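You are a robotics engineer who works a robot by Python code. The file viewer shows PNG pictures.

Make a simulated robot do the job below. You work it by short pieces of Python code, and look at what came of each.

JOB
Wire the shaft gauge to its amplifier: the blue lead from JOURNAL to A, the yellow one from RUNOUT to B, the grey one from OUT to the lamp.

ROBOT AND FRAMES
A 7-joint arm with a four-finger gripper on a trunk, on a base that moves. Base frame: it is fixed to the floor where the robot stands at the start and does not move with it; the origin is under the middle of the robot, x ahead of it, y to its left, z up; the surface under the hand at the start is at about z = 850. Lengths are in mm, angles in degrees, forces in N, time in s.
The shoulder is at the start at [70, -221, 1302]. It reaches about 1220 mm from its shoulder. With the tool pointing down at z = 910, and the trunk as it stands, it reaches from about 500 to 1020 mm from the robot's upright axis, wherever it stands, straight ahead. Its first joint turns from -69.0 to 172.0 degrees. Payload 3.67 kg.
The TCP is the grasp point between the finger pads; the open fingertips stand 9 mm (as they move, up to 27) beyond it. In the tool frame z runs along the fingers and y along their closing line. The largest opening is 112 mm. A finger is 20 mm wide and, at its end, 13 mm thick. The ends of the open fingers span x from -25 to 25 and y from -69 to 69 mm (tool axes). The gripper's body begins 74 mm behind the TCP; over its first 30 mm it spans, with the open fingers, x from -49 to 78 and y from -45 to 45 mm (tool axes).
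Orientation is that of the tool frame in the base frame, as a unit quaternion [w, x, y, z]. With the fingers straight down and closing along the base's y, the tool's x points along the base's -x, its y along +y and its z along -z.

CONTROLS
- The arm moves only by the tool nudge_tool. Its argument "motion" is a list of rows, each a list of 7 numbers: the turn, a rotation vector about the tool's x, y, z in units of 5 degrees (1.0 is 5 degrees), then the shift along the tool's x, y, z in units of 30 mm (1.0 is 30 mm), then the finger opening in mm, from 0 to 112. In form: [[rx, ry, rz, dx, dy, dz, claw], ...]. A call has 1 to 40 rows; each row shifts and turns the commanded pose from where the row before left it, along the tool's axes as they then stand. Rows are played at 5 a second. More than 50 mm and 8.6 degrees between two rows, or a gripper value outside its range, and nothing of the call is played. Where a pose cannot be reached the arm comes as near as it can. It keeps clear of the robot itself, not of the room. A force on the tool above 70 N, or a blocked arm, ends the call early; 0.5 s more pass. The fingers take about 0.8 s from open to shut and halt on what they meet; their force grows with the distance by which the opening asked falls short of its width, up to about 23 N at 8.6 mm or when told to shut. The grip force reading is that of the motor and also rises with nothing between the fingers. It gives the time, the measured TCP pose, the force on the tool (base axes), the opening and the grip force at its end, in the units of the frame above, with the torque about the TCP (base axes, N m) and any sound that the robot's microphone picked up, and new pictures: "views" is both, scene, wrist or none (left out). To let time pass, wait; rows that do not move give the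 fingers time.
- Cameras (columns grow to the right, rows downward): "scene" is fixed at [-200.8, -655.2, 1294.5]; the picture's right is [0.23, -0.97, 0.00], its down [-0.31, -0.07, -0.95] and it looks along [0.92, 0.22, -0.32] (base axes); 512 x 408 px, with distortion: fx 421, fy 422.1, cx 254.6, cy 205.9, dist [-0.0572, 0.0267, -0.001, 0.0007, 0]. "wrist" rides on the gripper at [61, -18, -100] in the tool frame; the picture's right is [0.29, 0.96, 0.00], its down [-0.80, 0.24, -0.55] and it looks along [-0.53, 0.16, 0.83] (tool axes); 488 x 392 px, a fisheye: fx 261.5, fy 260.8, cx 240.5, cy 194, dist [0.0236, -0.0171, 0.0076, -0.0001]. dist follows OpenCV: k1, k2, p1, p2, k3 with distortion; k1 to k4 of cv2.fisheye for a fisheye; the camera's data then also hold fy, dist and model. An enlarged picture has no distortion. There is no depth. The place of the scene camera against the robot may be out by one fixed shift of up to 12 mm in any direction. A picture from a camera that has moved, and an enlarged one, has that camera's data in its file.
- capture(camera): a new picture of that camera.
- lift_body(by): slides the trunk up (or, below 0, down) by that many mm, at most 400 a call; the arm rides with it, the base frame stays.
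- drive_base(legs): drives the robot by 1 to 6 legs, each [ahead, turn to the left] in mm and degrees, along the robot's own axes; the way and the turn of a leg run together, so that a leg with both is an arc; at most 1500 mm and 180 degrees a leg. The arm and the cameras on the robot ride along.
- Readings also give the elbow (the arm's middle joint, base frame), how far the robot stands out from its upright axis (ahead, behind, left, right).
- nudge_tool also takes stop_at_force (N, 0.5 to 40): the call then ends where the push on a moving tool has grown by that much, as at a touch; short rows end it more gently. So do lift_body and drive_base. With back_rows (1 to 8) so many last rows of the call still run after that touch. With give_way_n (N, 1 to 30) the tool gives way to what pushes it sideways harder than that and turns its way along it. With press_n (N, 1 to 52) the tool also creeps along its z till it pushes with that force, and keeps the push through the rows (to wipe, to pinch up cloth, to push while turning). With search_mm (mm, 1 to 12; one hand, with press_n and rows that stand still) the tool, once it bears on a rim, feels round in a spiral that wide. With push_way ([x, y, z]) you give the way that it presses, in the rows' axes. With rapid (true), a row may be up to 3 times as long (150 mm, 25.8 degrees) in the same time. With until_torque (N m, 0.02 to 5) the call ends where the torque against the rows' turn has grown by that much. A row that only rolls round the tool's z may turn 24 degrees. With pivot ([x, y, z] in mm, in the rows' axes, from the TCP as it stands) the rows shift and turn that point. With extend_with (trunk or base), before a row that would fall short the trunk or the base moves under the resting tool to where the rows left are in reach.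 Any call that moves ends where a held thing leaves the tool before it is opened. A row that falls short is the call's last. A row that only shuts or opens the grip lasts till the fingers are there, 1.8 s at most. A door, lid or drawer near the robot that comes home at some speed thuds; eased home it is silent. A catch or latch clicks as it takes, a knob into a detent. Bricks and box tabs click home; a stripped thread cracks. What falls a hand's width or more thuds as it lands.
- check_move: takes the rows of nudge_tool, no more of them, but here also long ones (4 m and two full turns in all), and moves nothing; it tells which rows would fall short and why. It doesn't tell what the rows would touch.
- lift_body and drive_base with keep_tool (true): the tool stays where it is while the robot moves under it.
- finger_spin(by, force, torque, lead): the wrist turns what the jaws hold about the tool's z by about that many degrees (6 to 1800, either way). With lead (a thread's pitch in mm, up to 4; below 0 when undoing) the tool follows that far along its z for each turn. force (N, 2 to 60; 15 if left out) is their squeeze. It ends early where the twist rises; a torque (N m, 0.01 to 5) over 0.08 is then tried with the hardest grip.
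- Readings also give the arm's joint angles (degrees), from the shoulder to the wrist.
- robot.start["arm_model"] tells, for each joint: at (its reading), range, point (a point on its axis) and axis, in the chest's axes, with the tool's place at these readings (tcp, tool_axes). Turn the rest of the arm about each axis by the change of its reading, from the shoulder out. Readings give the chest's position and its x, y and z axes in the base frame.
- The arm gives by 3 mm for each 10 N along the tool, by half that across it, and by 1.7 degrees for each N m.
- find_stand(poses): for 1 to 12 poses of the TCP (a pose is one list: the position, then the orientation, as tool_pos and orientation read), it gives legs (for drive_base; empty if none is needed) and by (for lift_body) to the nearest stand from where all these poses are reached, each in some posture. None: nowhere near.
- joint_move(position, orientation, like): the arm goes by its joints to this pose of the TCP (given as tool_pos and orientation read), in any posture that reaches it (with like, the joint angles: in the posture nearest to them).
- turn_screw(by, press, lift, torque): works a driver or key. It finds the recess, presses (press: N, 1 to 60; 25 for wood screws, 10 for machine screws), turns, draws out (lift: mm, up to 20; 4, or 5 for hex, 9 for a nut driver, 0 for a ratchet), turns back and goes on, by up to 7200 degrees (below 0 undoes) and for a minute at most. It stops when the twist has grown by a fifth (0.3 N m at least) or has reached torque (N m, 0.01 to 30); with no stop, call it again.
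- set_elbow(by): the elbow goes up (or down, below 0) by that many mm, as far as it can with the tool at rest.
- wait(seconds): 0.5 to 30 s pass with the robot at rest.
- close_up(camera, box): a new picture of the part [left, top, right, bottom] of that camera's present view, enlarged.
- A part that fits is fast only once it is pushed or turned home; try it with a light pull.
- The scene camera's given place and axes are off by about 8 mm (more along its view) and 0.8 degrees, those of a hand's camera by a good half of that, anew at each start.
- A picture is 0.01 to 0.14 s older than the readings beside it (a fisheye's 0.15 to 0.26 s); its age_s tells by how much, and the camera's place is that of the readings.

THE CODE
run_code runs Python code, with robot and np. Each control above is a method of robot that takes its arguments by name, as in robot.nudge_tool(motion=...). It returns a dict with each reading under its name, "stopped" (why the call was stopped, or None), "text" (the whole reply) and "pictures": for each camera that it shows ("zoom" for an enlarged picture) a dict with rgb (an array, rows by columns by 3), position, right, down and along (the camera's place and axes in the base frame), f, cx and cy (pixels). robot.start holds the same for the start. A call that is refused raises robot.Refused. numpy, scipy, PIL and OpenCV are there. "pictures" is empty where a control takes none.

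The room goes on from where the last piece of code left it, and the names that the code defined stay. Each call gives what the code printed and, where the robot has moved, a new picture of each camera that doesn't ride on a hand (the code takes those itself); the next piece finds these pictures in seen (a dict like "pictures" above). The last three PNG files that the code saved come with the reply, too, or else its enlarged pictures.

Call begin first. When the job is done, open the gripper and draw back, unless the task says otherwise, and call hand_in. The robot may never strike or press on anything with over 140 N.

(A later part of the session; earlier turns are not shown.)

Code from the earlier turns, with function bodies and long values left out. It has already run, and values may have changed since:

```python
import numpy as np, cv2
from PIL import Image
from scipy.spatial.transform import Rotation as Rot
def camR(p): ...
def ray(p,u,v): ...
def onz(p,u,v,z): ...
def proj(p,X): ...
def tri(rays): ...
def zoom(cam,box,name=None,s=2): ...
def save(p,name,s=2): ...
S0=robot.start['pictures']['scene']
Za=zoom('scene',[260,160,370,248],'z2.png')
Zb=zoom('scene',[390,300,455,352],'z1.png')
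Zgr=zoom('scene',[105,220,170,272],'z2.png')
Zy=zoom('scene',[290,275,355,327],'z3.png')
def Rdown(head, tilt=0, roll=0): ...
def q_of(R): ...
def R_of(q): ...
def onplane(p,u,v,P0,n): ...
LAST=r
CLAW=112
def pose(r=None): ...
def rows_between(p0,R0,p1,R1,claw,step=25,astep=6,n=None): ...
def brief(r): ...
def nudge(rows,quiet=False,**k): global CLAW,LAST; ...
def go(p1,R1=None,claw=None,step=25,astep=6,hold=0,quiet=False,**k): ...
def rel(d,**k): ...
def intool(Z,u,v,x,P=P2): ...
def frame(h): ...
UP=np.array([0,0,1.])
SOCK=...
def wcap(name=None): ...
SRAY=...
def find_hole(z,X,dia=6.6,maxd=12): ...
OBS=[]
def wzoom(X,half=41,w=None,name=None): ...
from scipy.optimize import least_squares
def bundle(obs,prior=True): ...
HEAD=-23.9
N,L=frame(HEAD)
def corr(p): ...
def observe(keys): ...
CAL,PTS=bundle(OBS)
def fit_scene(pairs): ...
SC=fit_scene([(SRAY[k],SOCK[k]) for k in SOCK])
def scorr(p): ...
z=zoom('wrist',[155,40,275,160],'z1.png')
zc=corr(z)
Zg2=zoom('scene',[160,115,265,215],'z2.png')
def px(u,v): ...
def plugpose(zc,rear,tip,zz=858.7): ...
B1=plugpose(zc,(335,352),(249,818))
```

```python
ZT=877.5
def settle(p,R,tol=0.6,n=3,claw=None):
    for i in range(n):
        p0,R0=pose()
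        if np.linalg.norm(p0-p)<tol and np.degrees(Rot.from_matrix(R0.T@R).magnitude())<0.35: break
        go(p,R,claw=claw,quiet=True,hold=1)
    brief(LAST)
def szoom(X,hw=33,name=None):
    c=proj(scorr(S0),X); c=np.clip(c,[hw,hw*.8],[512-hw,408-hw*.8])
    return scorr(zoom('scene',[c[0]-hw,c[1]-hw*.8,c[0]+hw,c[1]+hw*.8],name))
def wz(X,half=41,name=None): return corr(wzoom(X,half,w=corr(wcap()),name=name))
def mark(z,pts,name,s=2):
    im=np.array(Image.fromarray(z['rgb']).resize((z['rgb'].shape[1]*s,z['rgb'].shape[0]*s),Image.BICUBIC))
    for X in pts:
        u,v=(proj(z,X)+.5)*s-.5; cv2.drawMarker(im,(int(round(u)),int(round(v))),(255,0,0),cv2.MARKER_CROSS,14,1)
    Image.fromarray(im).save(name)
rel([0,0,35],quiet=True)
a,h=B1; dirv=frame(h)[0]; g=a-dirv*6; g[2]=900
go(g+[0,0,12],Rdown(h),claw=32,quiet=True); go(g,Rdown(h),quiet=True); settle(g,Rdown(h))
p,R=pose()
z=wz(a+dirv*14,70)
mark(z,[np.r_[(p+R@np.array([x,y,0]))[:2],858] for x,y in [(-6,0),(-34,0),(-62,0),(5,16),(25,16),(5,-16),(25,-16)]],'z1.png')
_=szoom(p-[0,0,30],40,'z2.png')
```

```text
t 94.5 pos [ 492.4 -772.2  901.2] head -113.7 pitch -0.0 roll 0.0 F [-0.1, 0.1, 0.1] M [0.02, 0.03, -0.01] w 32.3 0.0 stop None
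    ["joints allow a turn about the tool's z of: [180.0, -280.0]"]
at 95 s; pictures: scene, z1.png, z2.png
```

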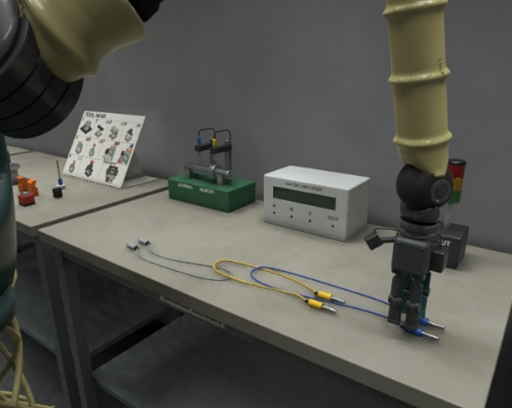

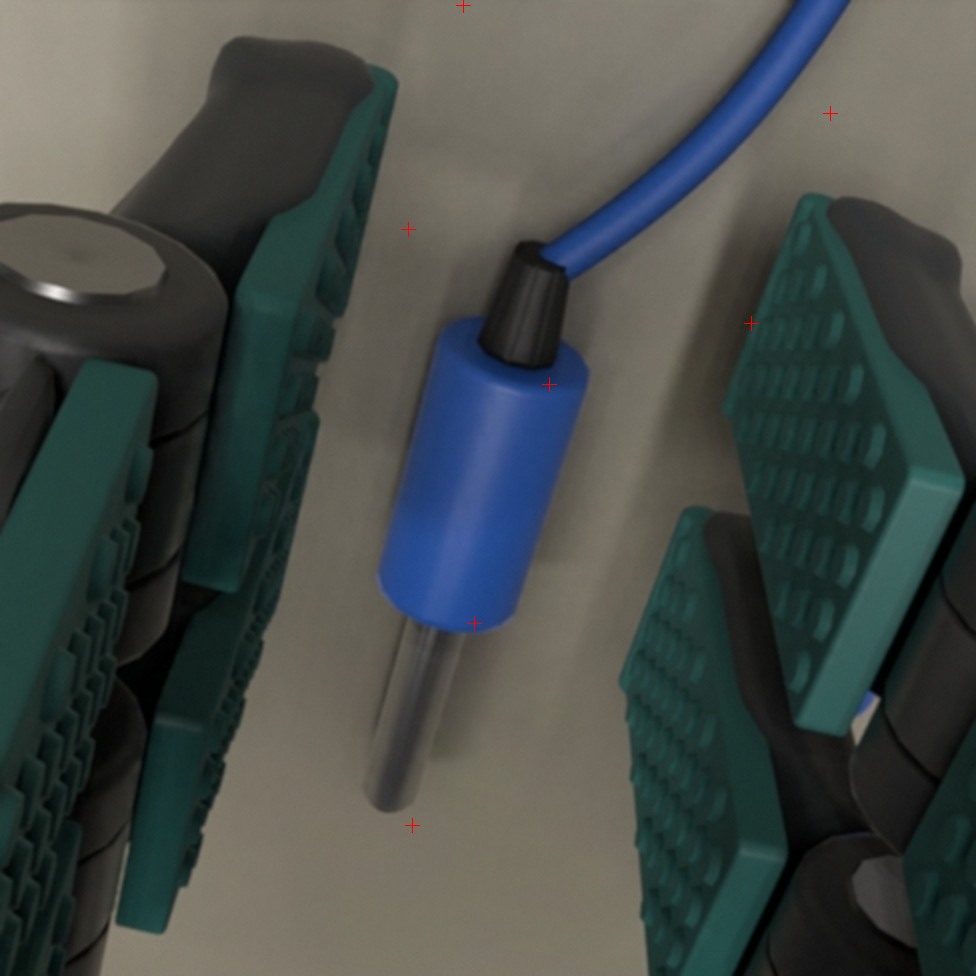

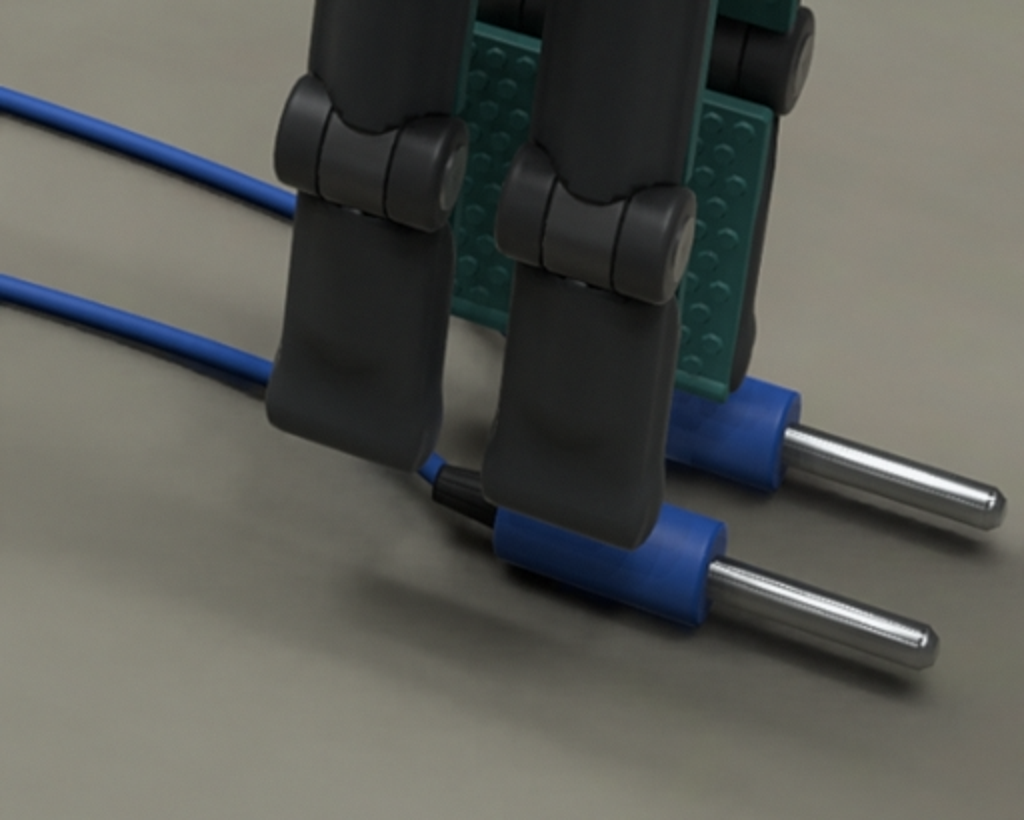

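```python
p,R=pose()
for T,uv in [((25,-16.15,27),(397,80)),((25,16.15,27),(803,197)),((5,16.15,27),(724,410)),((-5,16.15,27),(683,512)),((-25,16.15,27),(620,683))]:
    X=onplane(z,*px(*uv),p+R@np.array([0,0,26.5]),R[:,2]); print(T,R.T@(X-p))
for uv in [(515,352),(389,795)]:
    X=onz(z,*px(*uv),857.8); print(X,R.T@(X-p))
print(R.T@(z['position']-p))
```

```text
(25, -16.15, 27) [ 22.72 -19.59  26.5 ]
(25, 16.15, 27) [22.64 12.47 26.5 ]
(5, 16.15, 27) [ 3.63 12.57 26.5 ]
(-5, 16.15, 27) [-6.63 12.37 26.5 ]
(-25, 16.15, 27) [-25.58  12.49  26.5 ]
[ 487.33 -774.21  857.8 ] [-3.88 -3.84 43.4 ]
[ 465.77 -824.65  857.8 ] [-58.73  -3.33  43.4 ]
[  62.58  -17.76 -101.13]
at 95 s; pictures: none, as the robot has not moved
```

```python
seen_t=set()
for o in OBS:
    if o['t'] in seen_t: continue
    seen_t.add(o['t']); p,R=o['pose']
    print(o['t'],R.T@(o['o']-p),Rot.from_matrix(R.T@o['Rc']).as_rotvec(degrees=True))
p,R=pose()
for i in range(3):
    w=wcap(); print(R.T@(w['position']-p),Rot.from_matrix(R.T@camR(w)).as_rotvec(degrees=True))
```

```text
20.5 [ 62.13 -17.86 -99.62] [-28.8  -21.27  70.87]
22.3 [  61.39  -17.53 -100.29] [-28.74 -21.33  70.98]
24.3 [ 61.39 -17.63 -99.59] [-28.8  -21.4   71.03]
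27.6 [  62.77  -18.3  -100.04] [-28.95 -21.47  70.97]
30.5 [ 61.4  -18.34 -98.63] [-28.95 -21.37  70.99]
32.9 [  62.73  -17.25 -100.15] [-28.96 -21.49  70.92]
35.2 [ 61.36 -18.24 -99.89] [-28.85 -21.38  71.02]
37.6 [  61.09  -18.11 -100.87] [-28.91 -21.29  71.01]
47.0 [ 62.89 -16.94 -99.51] [-28.91 -21.48  70.97]
49.2 [ 62.89 -18.62 -98.84] [-28.86 -21.56  70.99]
52.0 [  60.28  -17.6  -100.15] [-28.91 -21.26  71.03]
53.7 [ 62.22 -17.9  -99.91] [-28.88 -21.52  70.84]
55.5 [ 60.08 -18.29 -98.76] [-28.88 -21.33  71.13]
57.1 [ 62.33 -18.24 -98.81] [-29.   -21.44  71.08]
60.2 [ 62.37 -19.06 -99.98] [-28.76 -21.44  70.93]
65.1 [ 62.19 -17.61 -98.55] [-28.86 -21.33  71.09]
67.9 [  62.93  -17.97 -100.53] [-28.76 -21.36  71.05]
71.2 [ 59.65 -17.62 -99.56] [-28.92 -21.42  70.97]
74.0 [ 61.12 -17.62 -99.59] [-28.79 -21.6   70.87]
75.9 [ 62.28 -17.27 -99.24] [-28.94 -21.21  70.97]
[ 60.82 -20.66 -97.  ] [-28.78 -21.4   71.04]
[ 60.82 -20.66 -97.  ] [-28.78 -21.4   71.04]
[ 60.82 -20.66 -97.  ] [-28.78 -21.4   71.04]
at 95 s; pictures: none, as the robot has not moved
```

```python
for i in range(3):
    LAST=robot.wait(seconds=0.5); p,R=pose(); w=wcap(); print(p,w['position'],R.T@(w['position']-p),LAST['joint angles'])
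```

```text
[ 492.4 -771.9  901.3] [ 498.  -707.9  998.4] [ 60.86 -20.56 -97.1 ] [146.1, 43.6, -46.1, 115.8, 1.6, -11.3, 51.5]
[ 492.4 -771.8  901.4] [ 498.1 -707.8  998.5] [ 60.9  -20.47 -97.1 ] [146.1, 43.6, -46.1, 115.8, 1.6, -11.3, 51.5]
[ 492.4 -771.8  901.4] [ 498.1 -707.8  998.5] [ 60.9  -20.47 -97.1 ] [146.1, 43.6, -46.1, 115.8, 1.6, -11.3, 51.5]
at 96 s; pictures: scene
```

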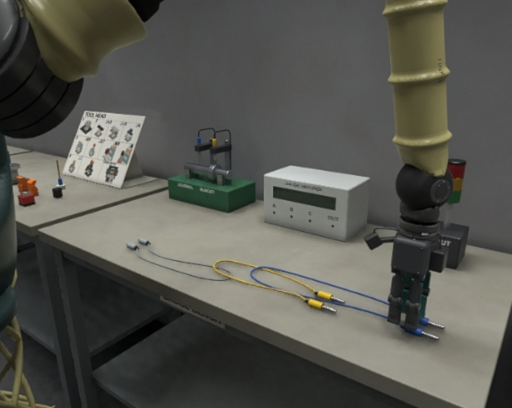

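```python
# refit camera mount in tool frame, with fingertip corners as extra constraints
M_R=Rot.from_matrix([o['pose'][1].T@o['Rc'] for o in OBS]).mean().as_matrix()
M_t=np.mean([o['pose'][1].T@(o['o']-o['pose'][0]) for o in OBS],0)
FING=[]
for T,uv in [((24.7,-16.15,26.5),(397,80)),((24.7,16.15,26.5),(803,197)),((5.3,16.15,26.5),(724,410)),((-5.3,16.15,26.5),(683,512)),((-24.7,16.15,26.5),(620,683))]:
    FING.append((np.array(T),np.linalg.solve(camR(z),ray(z,*px(*uv))[1])))
def bundle2():
    keys=sorted(SOCK)
    x0=np.concatenate([CAL]+[SOCK[k] for k in keys])
    def res(x):
        dR=Rot.from_rotvec(x[:3],degrees=True).as_matrix(); out=[]
        for o in OBS:
            X=x[6+3*keys.index(o['k']):][:3]; p,R=o['pose']
            c=0.5*(o['o']+p+R@M_t)+o['Rc']@x[3:6]; d=o['Rc']@dR@o['dc']
            out+=list(np.cross(X-c,d))
        for T,dc in FING: out+=list(2*np.cross(T-(M_t+M_R@x[3:6]),M_R@dR@dc))
        return np.array(out+list(x[:3]/0.4*0.5)+list(x[3:6]/3*0.5))
    x=least_squares(res,x0).x; r=np.linalg.norm(res(x).reshape(-1,3),axis=1); print(x[:6],r)
    return x[:6],{k:x[6+3*i:9+3*i] for i,k in enumerate(keys)}
CAL,PTS=bundle2(); SOCK.update(PTS); print(SOCK)
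CAM_t=M_t+M_R@CAL[3:6]; CAM_R=M_R@Rot.from_rotvec(CAL[:3],degrees=True).as_matrix(); print(CAM_t)
def intoolcam(p):
    q=dict(p); q['position']=CAM_t; q['right'],q['down'],q['along']=CAM_R.T; return q
def tz(T,half=41,name=None):
    # wrist zoom about a tool-frame point; the picture's camera is in the tool frame
    w=intoolcam(wcap()); return intoolcam(wzoom(np.array(T,float),half,w=w,name=name))
def trel(d,rot=(0,0,0),claw=None,step=25,astep=6,hold=0,**k):
    R1=Rot.from_rotvec(rot,degrees=True).as_matrix()
    claw=CLAW if claw is None else claw
    return nudge(rows_between(np.zeros(3),np.eye(3),np.array(d,float),R1,claw,step,astep)+[[0,0,0,0,0,0,float(claw)]]*hold,**k)
def grip(wd,n=3,**k): return nudge([[0,0,0,0,0,0,float(wd)]]*n,**k)
trel([1.5,0,14],step=7)
trel([0,0,11],step=1,stop_at_force=2.5)
z=tz([-15,0,20],70,'z1.png'); _=szoom(pose()[0]-[0,0,15],40,'z2.png')
```

```text
[-0.35 -0.32  0.59  4.04  0.37 -4.86] [0.62 0.59 0.68 0.03 0.27 0.58 0.6  0.67 0.19 0.42 0.36 0.2  0.38 0.45
 0.39 0.48 1.18 1.18 1.29 0.38 0.18 0.29 1.85 0.49 0.65 1.13 0.76 0.19
 0.64 0.26 0.58 1.35 1.4  1.7  1.53 0.7  0.88 0.66 0.35 0.62 1.16 1.65
 0.75 0.26 0.45 0.02 0.25 0.94 1.06]
{'A': array([ 964.73, -449.24,  888.74]), 'B': array([ 940.42, -503.82,  888.89]), 'C': array([ 916.69, -558.55,  888.72]), 'OUT': array([ 889.09, -622.15,  888.8 ]), 'J': array([1111.17, -113.99,  888.42]), 'RU': array([1071.54, -206.14,  888.21]), 'IN': array([ 779.6 , -876.16,  888.  ])}
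[  65.34  -14.72 -103.95]
t 97.0 pos [ 492.  -771.3  884.4] head -113.7 pitch -0.1 roll -0.1 F [-0.4, 0.3, 0.0] M [-0.01, 0.0, -0.02] w 32.3 0.1 stop None
    ["joints allow a turn about the tool's z of: [180.0, -280.0]"]
t 99.8 pos [ 492.  -770.9  877.1] head -113.7 pitch -0.0 roll 0.0 F [0.2, 0.2, 0.7] M [0.01, -0.03, -0.01] w 32.3 0.0 stop stopped in row 11: the force on the tool changed by as much as was asked; the commanded pose now lies on the row's line, as far along as the tool got
    ["joints allow a turn about the tool's z of: [180.0, -290.0]", "stopped in row 11: the force on the tool changed by as much as was asked; the commanded pose now lies on the row's line, as far along as the tool got"]
at 100 s; pictures: scene, z1.png, z2.png
```

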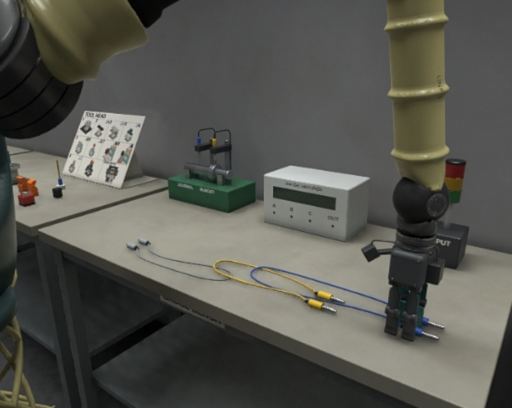

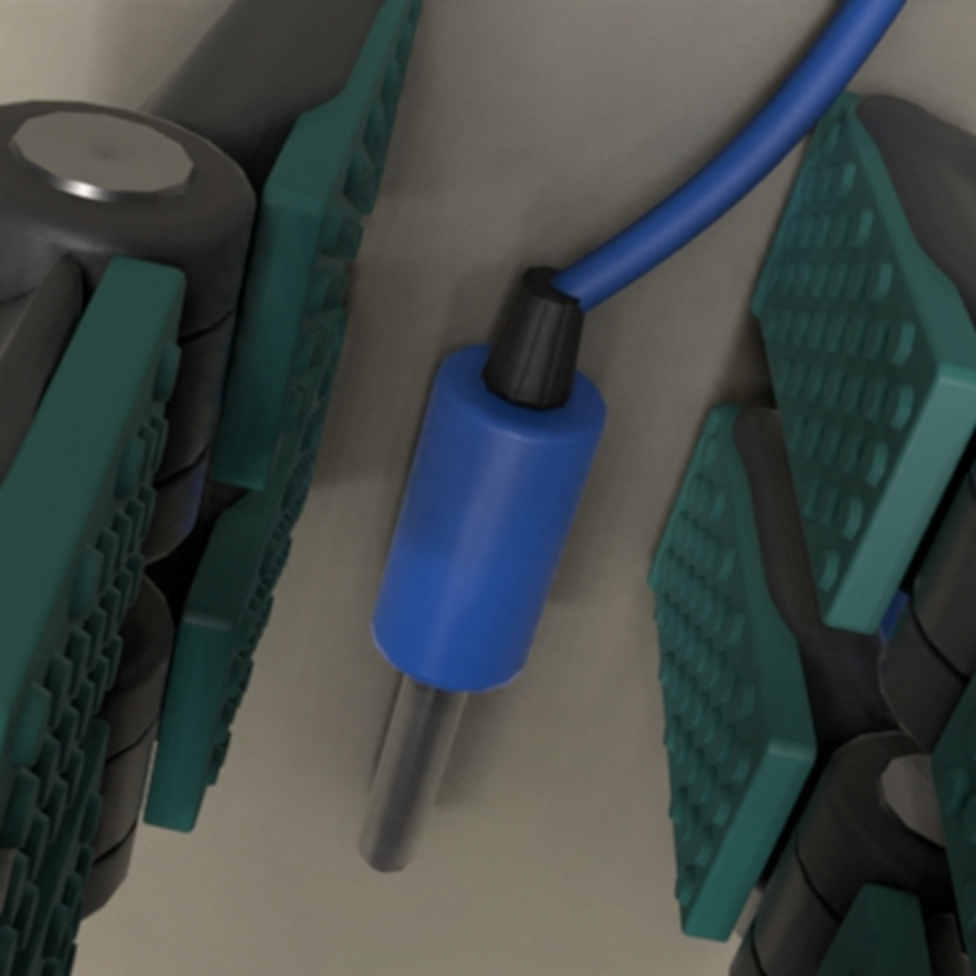

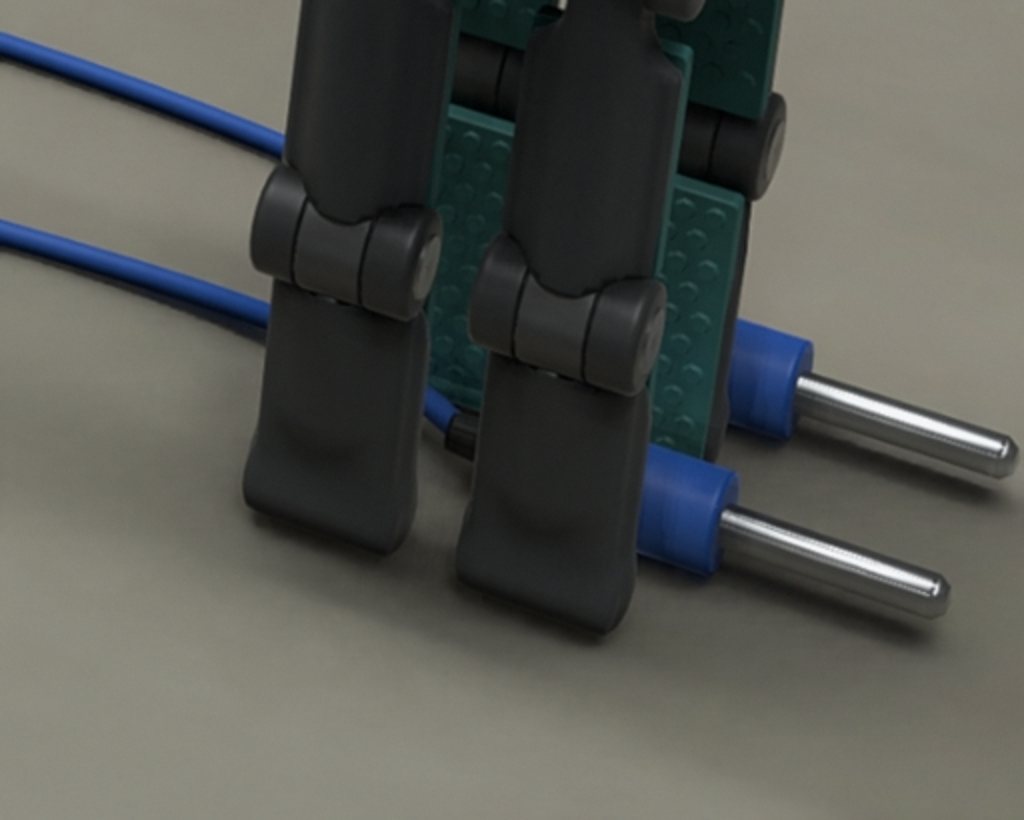

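```python
def tplane(z,uv,zz): return onplane(z,*px(*uv),np.array([0,0,zz]),np.array([0,0,1.]))
print(tplane(z,(522,396),19.5),tplane(z,(386,850),19.5))
trel([0,0,-0.8])
grip(20,2); grip(0,4)
trel([0,0,-15],step=5); trel([0,0,-45],step=10,hold=3)
z=tz([-25,0,20],50,'z1.png'); p,R=pose(); zs=szoom(p+R@np.array([-20,0,15]),33,'z2.png')
```

```text
[-4.61 -1.01 19.5 ] [-58.82  -0.83  19.5 ]
t 100.0 pos [ 492.1 -771.1  877. ] head -113.7 pitch -0.0 roll 0.0 F [0.2, -0.2, -0.2] M [0.01, -0.02, 0.0] w 32.3 0.1 stop None
    ["joints allow a turn about the tool's z of: [180.0, -290.0]"]
t 100.8 pos [ 492.  -770.8  877.3] head -113.7 pitch -0.1 roll -0.1 F [-0.2, -0.1, 0.3] M [-0.02, -0.03, 0.02] w 20.5 0.0 stop None
    ['mean force: [-0.07, -0.2, 0.16]', "joints allow a turn about the tool's z of: [180.0, -290.0]"]
t 102.0 pos [ 491.7 -769.7  879.1] head -113.7 pitch -0.1 roll -0.1 F [-0.2, 0.1, -0.6] M [0.01, 0.03, -0.03] w 14.8 23.7 stop None
    ['mean force: [0.01, 0.05, 0.08]', "joints allow a turn about the tool's z of: [180.0, -290.0]"]
t 103.0 pos [ 491.3 -770.7  894.5] head -113.7 pitch -0.1 roll -0.1 F [0.0, -0.4, -0.5] M [-0.01, 0.0, 0.02] w 14.8 23.2 stop None
    ["joints allow a turn about the tool's z of: [180.0, -280.0]"]
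t 104.7 pos [ 492.2 -770.5  937.6] head -113.7 pitch -0.1 roll -0.1 F [-0.3, 1.2, 0.2] M [0.02, 0.02, -0.02] w 14.8 22.8 stop None
    ['mean force: [0.06, 0.11, -0.15]', "joints allow a turn about the tool's z of: [180.0, -270.0]"]
at 105 s; pictures: scene, z1.png, z2.png
```

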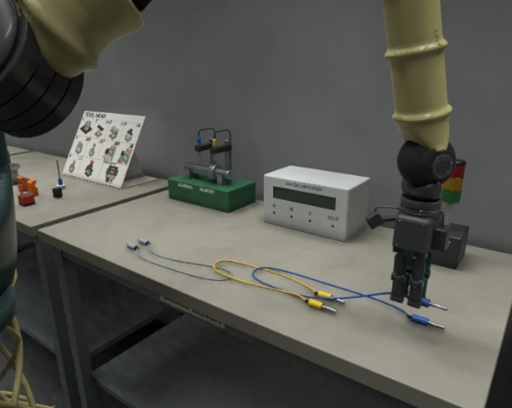

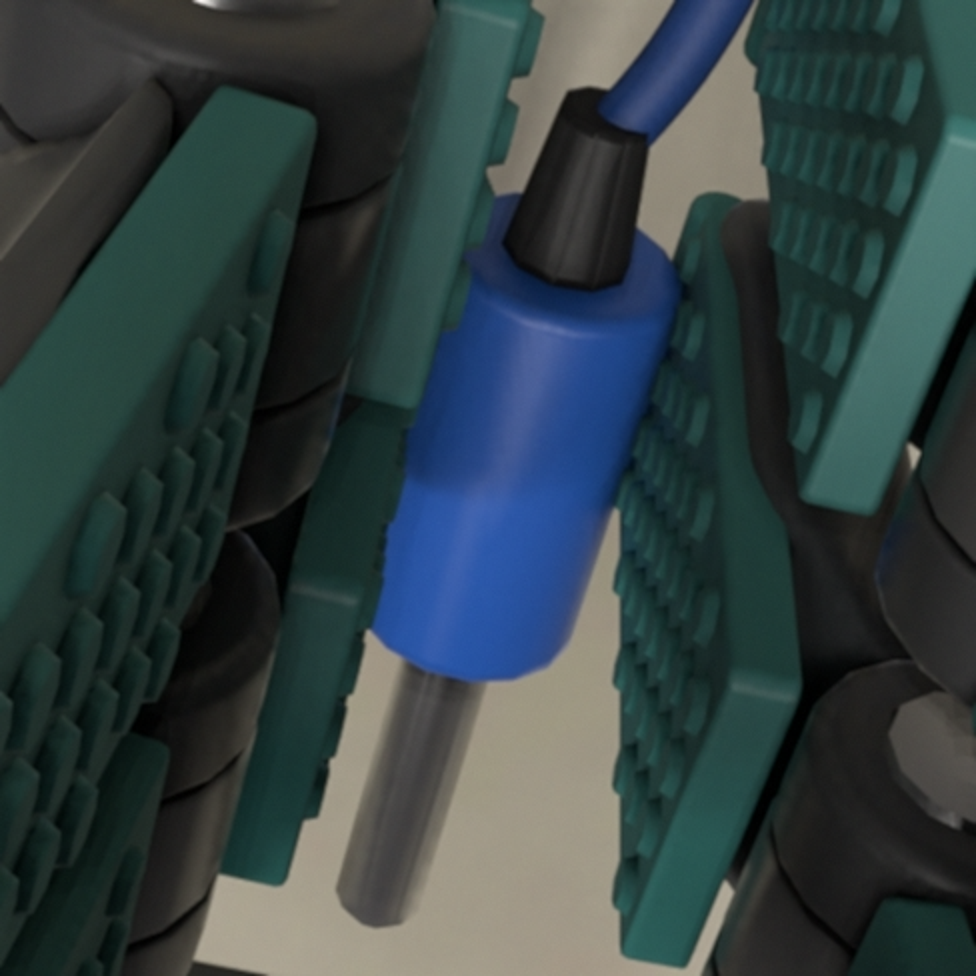

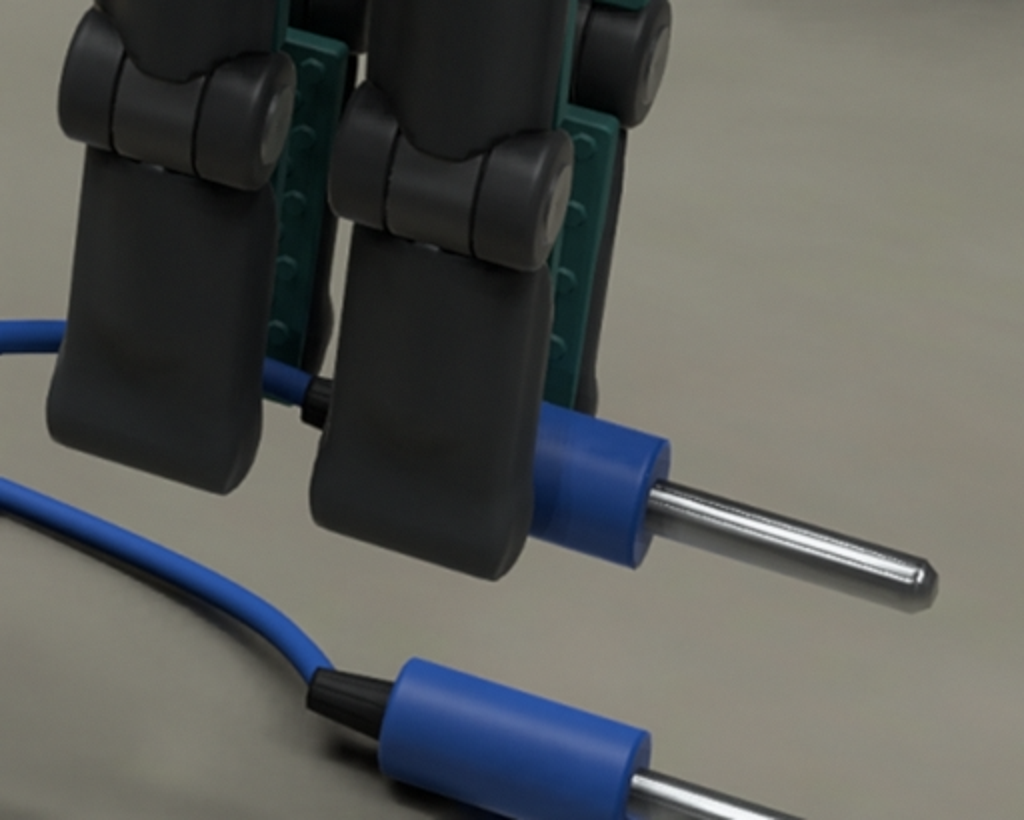

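```python
print(tplane(z,(575,268),20.3),tplane(z,(376,895),20.3))
go([520,-700,1010],Rdown(-100),step=15)
go([660,-480,1040],Rdown(-60),step=15)
_=szoom([600,-580,880],130,'z1.png')
```

```text
[-8.5   0.33 20.3 ] [-62.54  -0.    20.3 ]
t 106.7 pos [ 518.6 -701.1 1010.7] head -100.1 pitch 0.1 roll 0.1 F [-0.2, -0.6, -0.3] M [-0.01, 0.01, -0.01] w 14.8 22.7 stop None
    ["joints allow a turn about the tool's z of: [190.0, -260.0]"]
t 111.0 pos [ 661.6 -478.2 1040.8] head -59.8 pitch -0.2 roll 0.3 F [0.1, -0.4, 0.1] M [-0.02, 0.01, 0.01] w 14.8 23.1 stop None
    ["joints allow a turn about the tool's z of: [200.0, -270.0]"]
at 111 s; pictures: scene, z1.png
```

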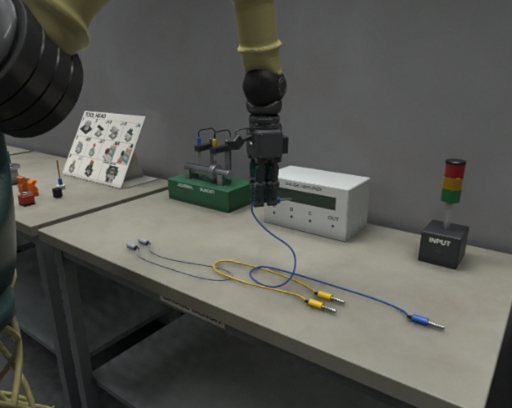

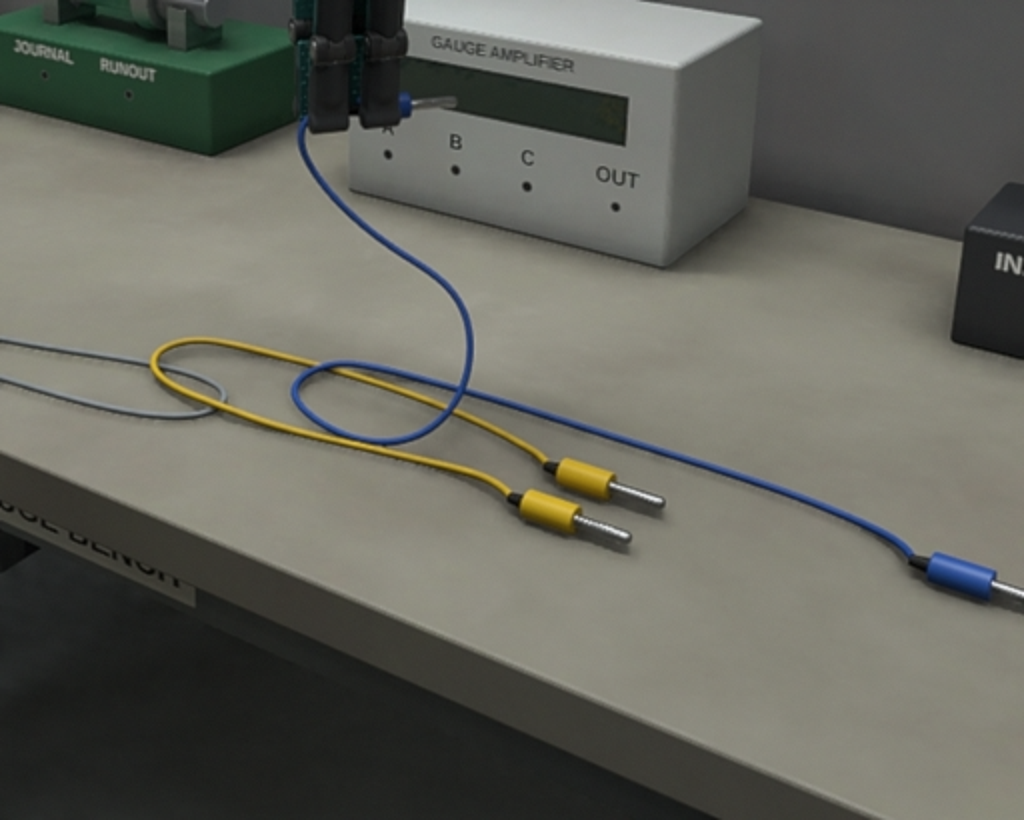

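```python
go([850,-250,1030],Rdown(HEAD),step=15)
_=szoom([680,-520,880],150,'z1.png')
go(SOCK['J']-N*110+UP*60,Rdown(HEAD),step=12)
_=szoom([750,-450,880],150,'z2.png')
```

```text
t 115.8 pos [ 849.7 -248.4 1028.5] head -23.8 pitch 0.2 roll -0.3 F [0.3, -0.2, -0.1] M [0.02, 0.03, -0.01] w 14.8 22.4 stop None
    ["joints allow a turn about the tool's z of: [110.0, -250.0]"]
t 121.8 pos [1009.4  -71.2  947.3] head -23.9 pitch -0.2 roll 0.1 F [-0.4, 0.6, 0.2] M [-0.02, 0.0, 0.02] w 14.8 22.7 stop None
    ["joints allow a turn about the tool's z of: [150.0, -250.0]"]
at 122 s; pictures: scene, z1.png, z2.png
```

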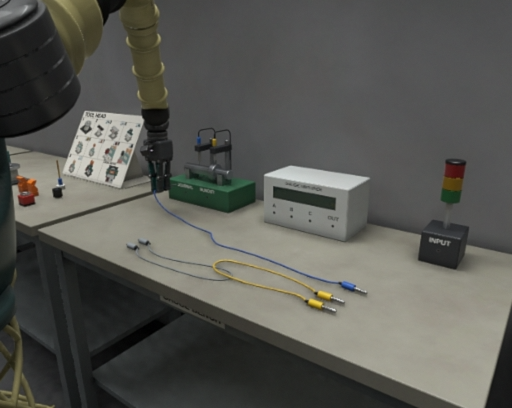

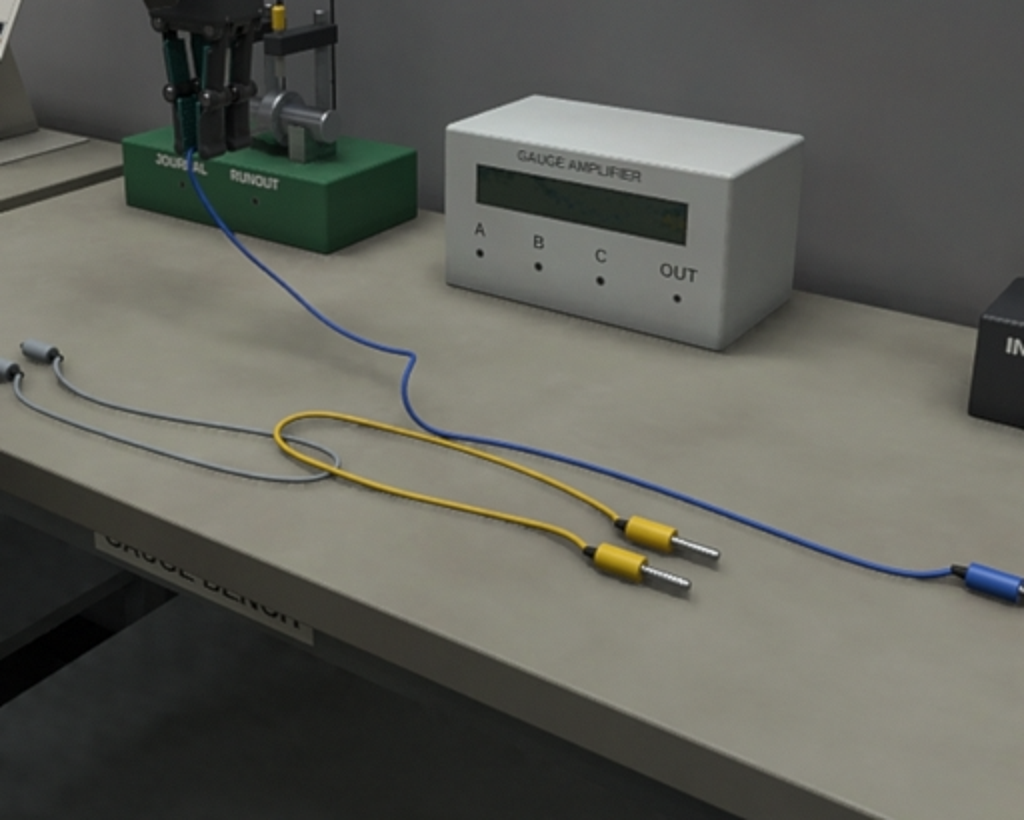

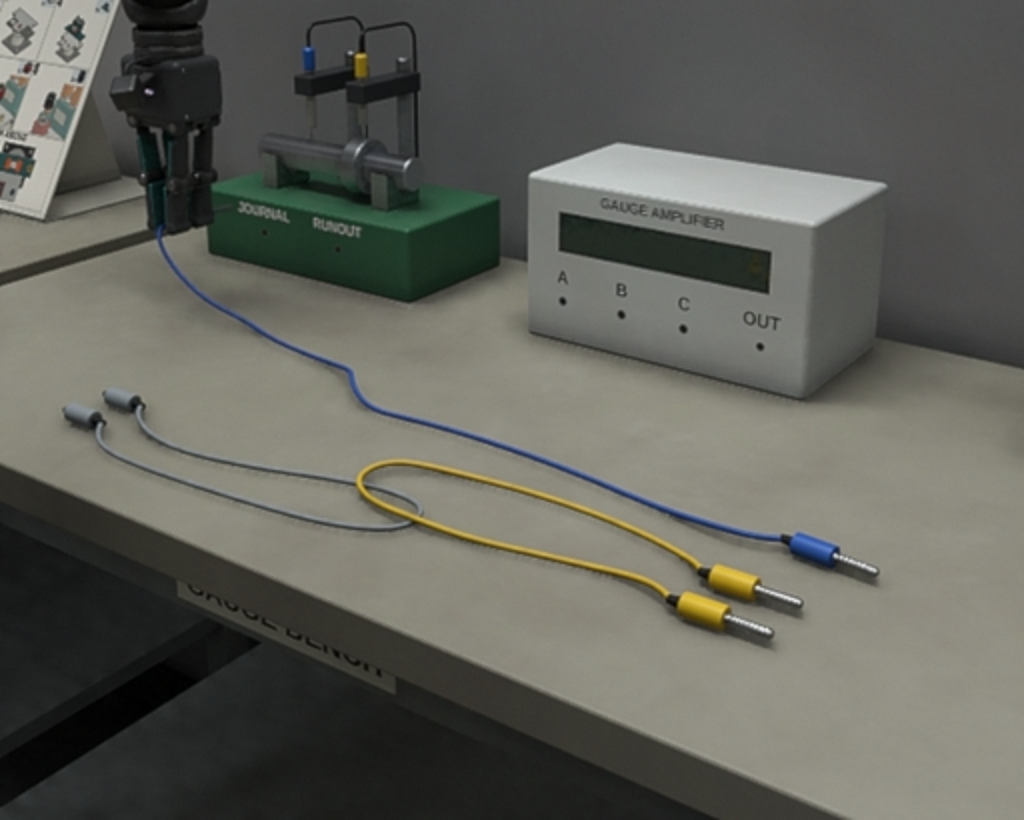

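```python
TIP=np.array([-64.5,0,20.3])
def aim(k,gap,tip=None,R=None):
    tip=TIP if tip is None else tip
    R=Rdown(HEAD) if R is None else R
    return SOCK[k]-N*gap-R@tip,R
go(*aim('J',25),step=10,quiet=True)
go(*aim('J',8),step=5,hold=3,stop_at_force=4)
z=tz([-55,0,20],41,'z1.png'); zs=szoom(SOCK['J']-N*15,20,'z2.png')
```

```text
t 124.8 pos [1044.4  -83.5  909.2] head -24.3 pitch -0.1 roll 0.3 F [0.4, 0.2, -0.7] M [0.01, 0.0, 0.02] w 14.8 23.5 stop None
    ['mean force: [0.18, 0.19, -0.03]', "joints allow a turn about the tool's z of: [150.0, -240.0]"]
at 125 s; pictures: scene, z1.png, z2.png
```

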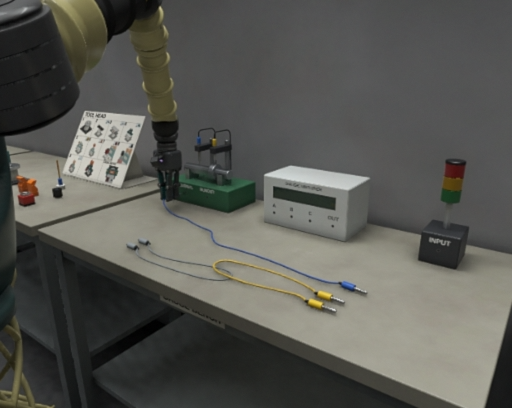

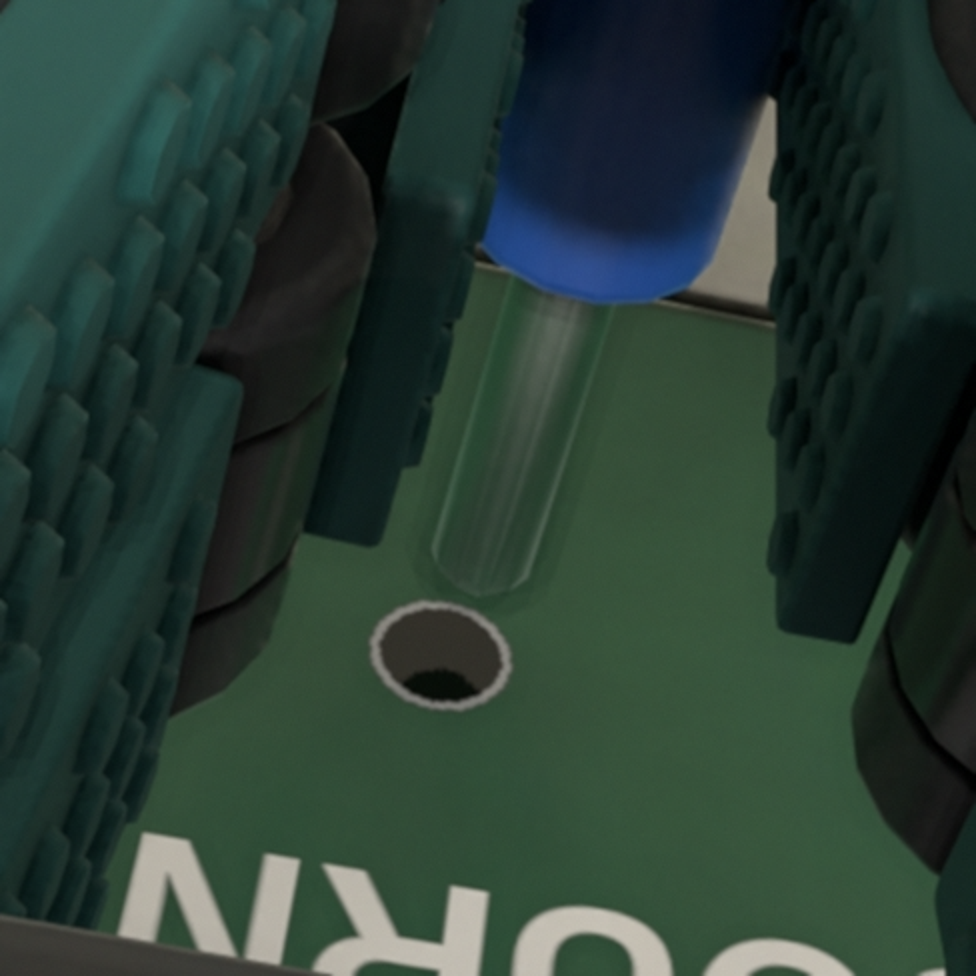

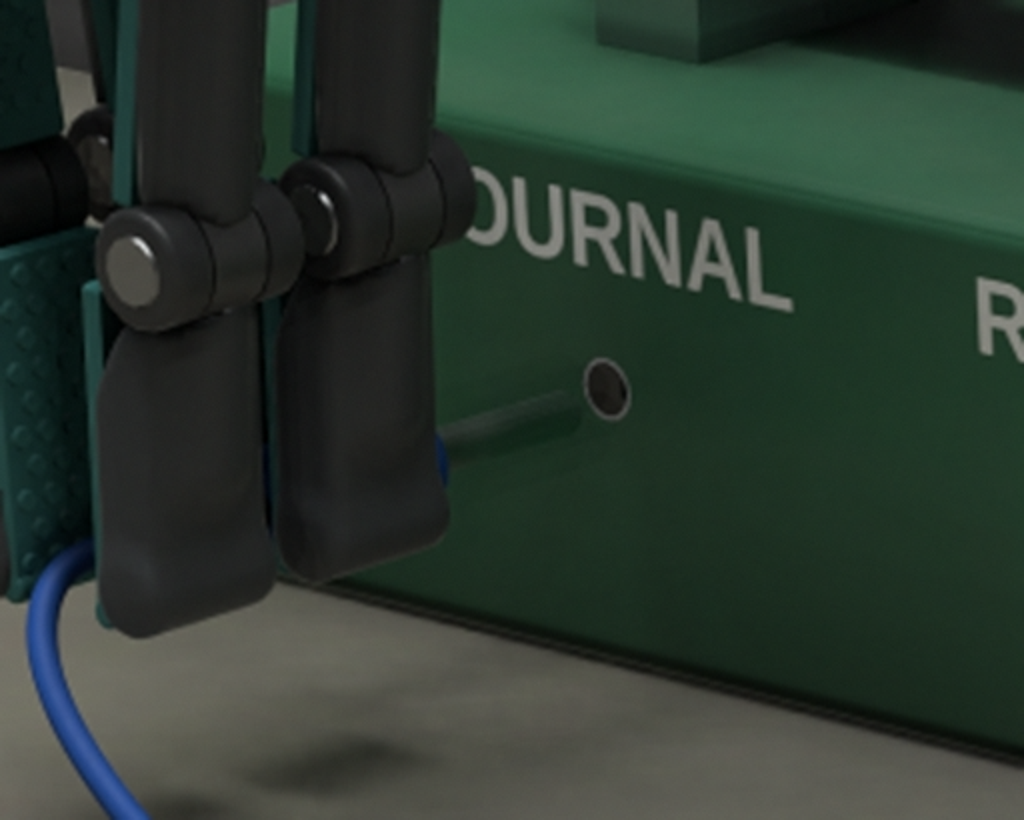

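```python
def enh(z,box,name,s=6,gam=0.7):
    x0,y0,x1,y1=[int(b/2) for b in box]; a=z['rgb'][y0:y1,x0:x1].astype(float)
    lo,hi=np.percentile(a,(0.5,99),axis=(0,1)); a=np.clip((a-lo)/(hi-lo),0,1)**gam*255
    im=np.array(Image.fromarray(a.astype('uint8')).resize(((x1-x0)*s,(y1-y0)*s),Image.BICUBIC))
    for u in range(int(np.ceil(2*x0/20))*20,2*x1,20):
        X=int((u-2*x0)*s/2); cv2.line(im,(X,0),(X,10),(255,255,0),1); cv2.putText(im,str(u),(X-12,22),0,0.35,(255,255,0))
    for v in range(int(np.ceil(2*y0/20))*20,2*y1,20):
        Y=int((v-2*y0)*s/2); cv2.line(im,(0,Y),(10,Y),(255,255,0),1); cv2.putText(im,str(v),(12,Y+4),0,0.35,(255,255,0))
    Image.fromarray(im).save(name)
def offset(z,wpin,whole,zs,spin,shole,Tpin):
    # hole minus pin point, in tool axes, from both cameras
    p,R=pose()
    f=lambda d:np.r_[(proj(z,Tpin+d)-proj(z,Tpin)-(np.array(whole)-wpin)/2)/(z['f']/180),(proj(zs,p+R@(Tpin+d))-proj(zs,p+R@Tpin)-(np.array(shole)-spin)/2)/(zs['f']/1300)]
    s=least_squares(f,np.zeros(3)); print('offset',s.x,'res',s.fun); return s.x
enh(zs,[420,330,660,490],'z1.png',8); enh(z,[340,460,600,730],'z2.png',6)
print(tplane(z,(482,556),20.3),tplane(z,(563,290),20.3),tplane(z,(441,655),20.3))
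offset(z,(482,556),(441,655),zs,(566,413),(607,389),np.array([-62.5,0,20.3]))
```

```text
[-62.5   -0.35  20.3 ] [-40.93  -0.38  20.3 ] [-71.52  -0.98  20.3 ]
offset [-6.92 -0.83 -1.9 ] res [ 0.01 -0.01  0.01 -0.01]
at 125 s; pictures: z1.png, z2.png
```

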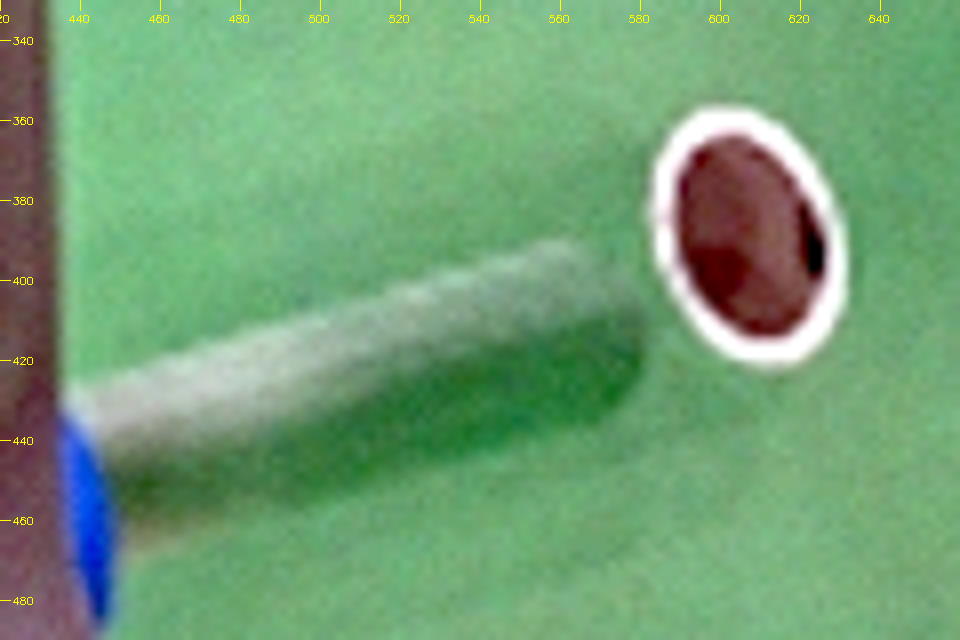

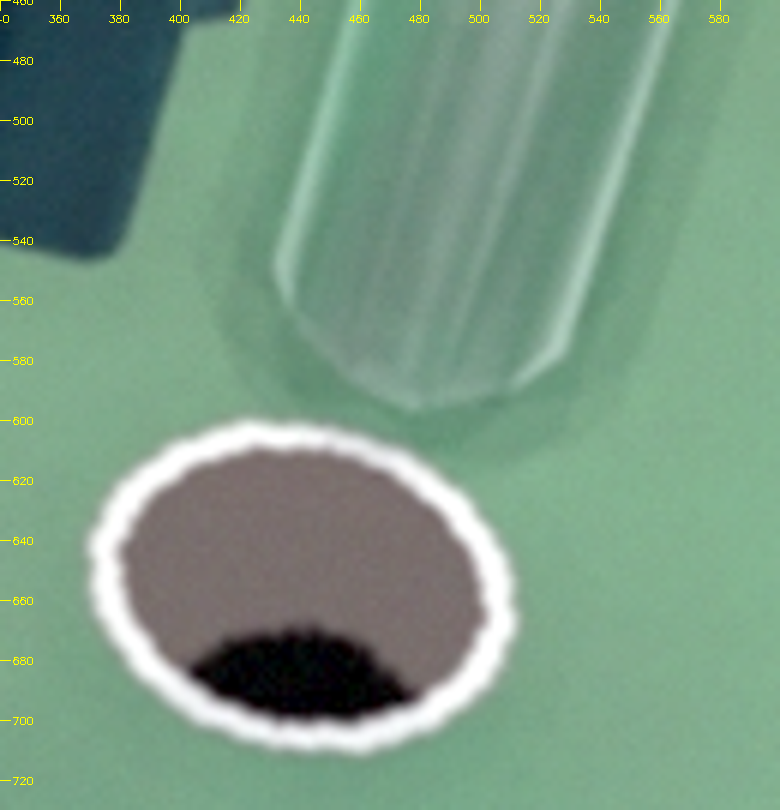

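```python
trel([-1.5,-0.8,-1.7],hold=3)
z=tz([-55,0,20],41); zs=szoom(SOCK['J']-N*15,20)
enh(zs,[420,330,660,490],'z1.png',8); enh(z,[340,460,600,730],'z2.png',6)
```

```text
t 125.7 pos [1046.4  -85.2  910.6] head -24.3 pitch -0.2 roll 0.3 F [0.2, -0.6, 0.6] M [0.03, 0.01, -0.04] w 14.8 22.9 stop None
    ['mean force: [-0.13, 0.07, 0.47]', "joints allow a turn about the tool's z of: [150.0, -240.0]"]
at 126 s; pictures: scene, z1.png, z2.png
```

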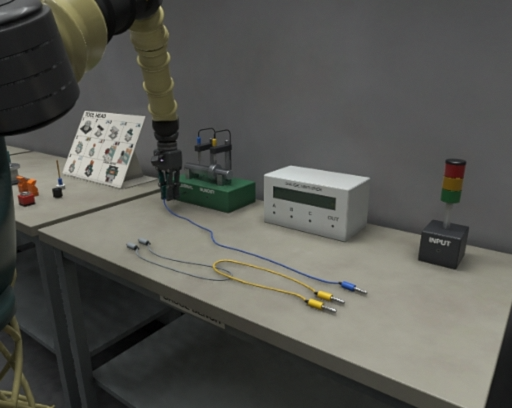

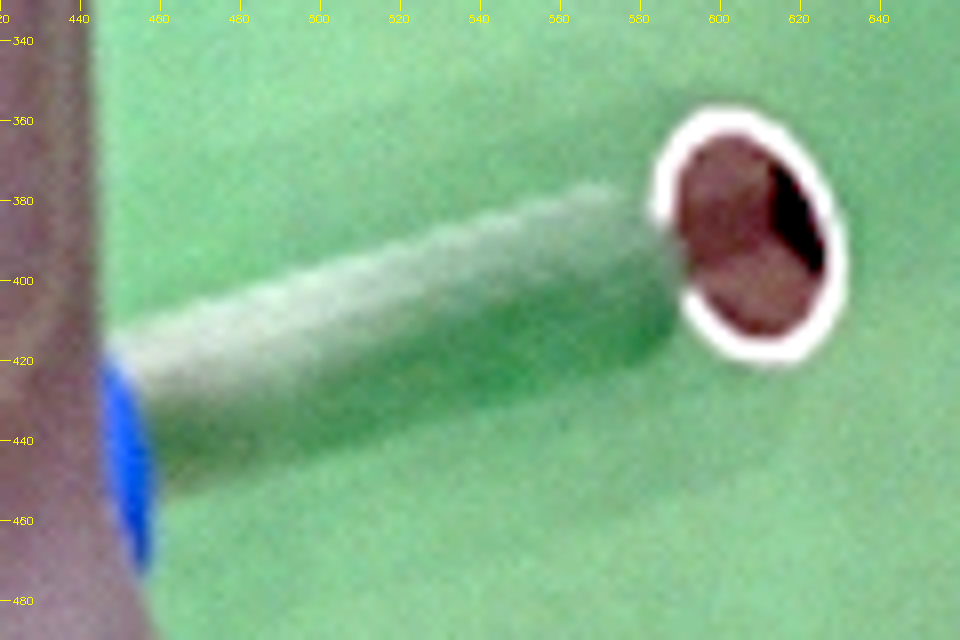

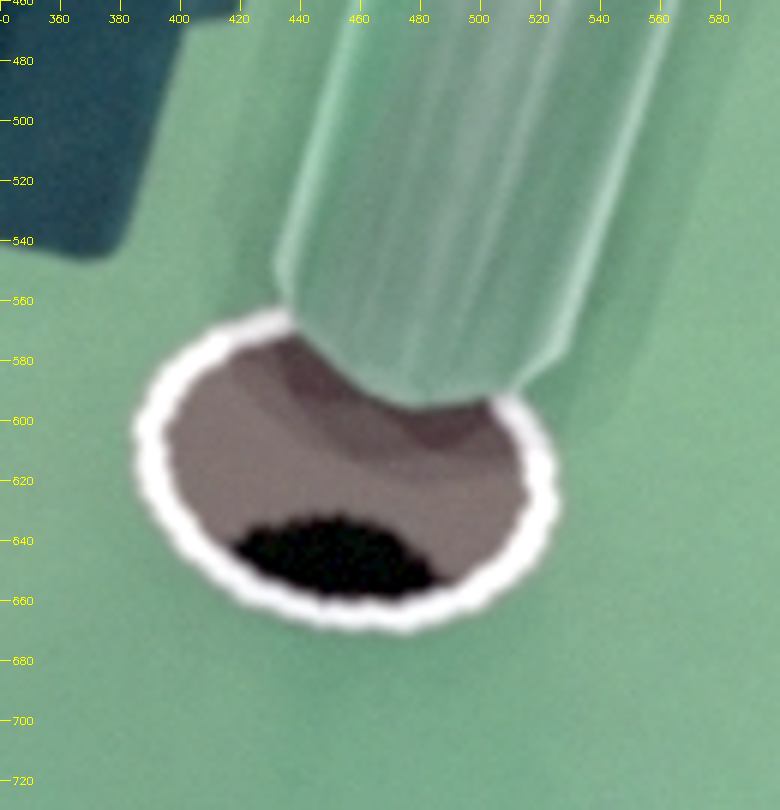

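```python
d=offset(z,(480.5,562),(455.5,615),zs,(575,400),(607,389),np.array([-62.5,0,20.3]))
trel([0,d[1],d[2]],hold=1)
trel([-12,0,0],step=1,stop_at_force=5,hold=2)
z=tz([-55,0,20],41,'z1.png'); zs=szoom(SOCK['J']-N*15,20,'z2.png')
```

```text
offset [-4.99 -0.61 -0.2 ] res [-0.16  0.25 -0.24  0.25]
t 126.3 pos [1046.6  -85.6  911.7] head -24.3 pitch -0.1 roll 0.3 F [-0.2, -0.2, 0.4] M [0.02, 0.03, -0.02] w 14.8 22.7 stop None
    ["joints allow a turn about the tool's z of: [150.0, -240.0]"]
t 129.2 pos [1056.8  -89.5  911.1] head -24.2 pitch -0.2 roll 0.3 F [0.7, 0.3, -1.2] M [0.03, 0.06, 0.0] w 14.8 23.0 stop None
    ['mean force: [0.01, 0.46, -0.43]', "joints allow a turn about the tool's z of: [150.0, -240.0]"]
at 129 s; pictures: scene, z1.png, z2.png
```

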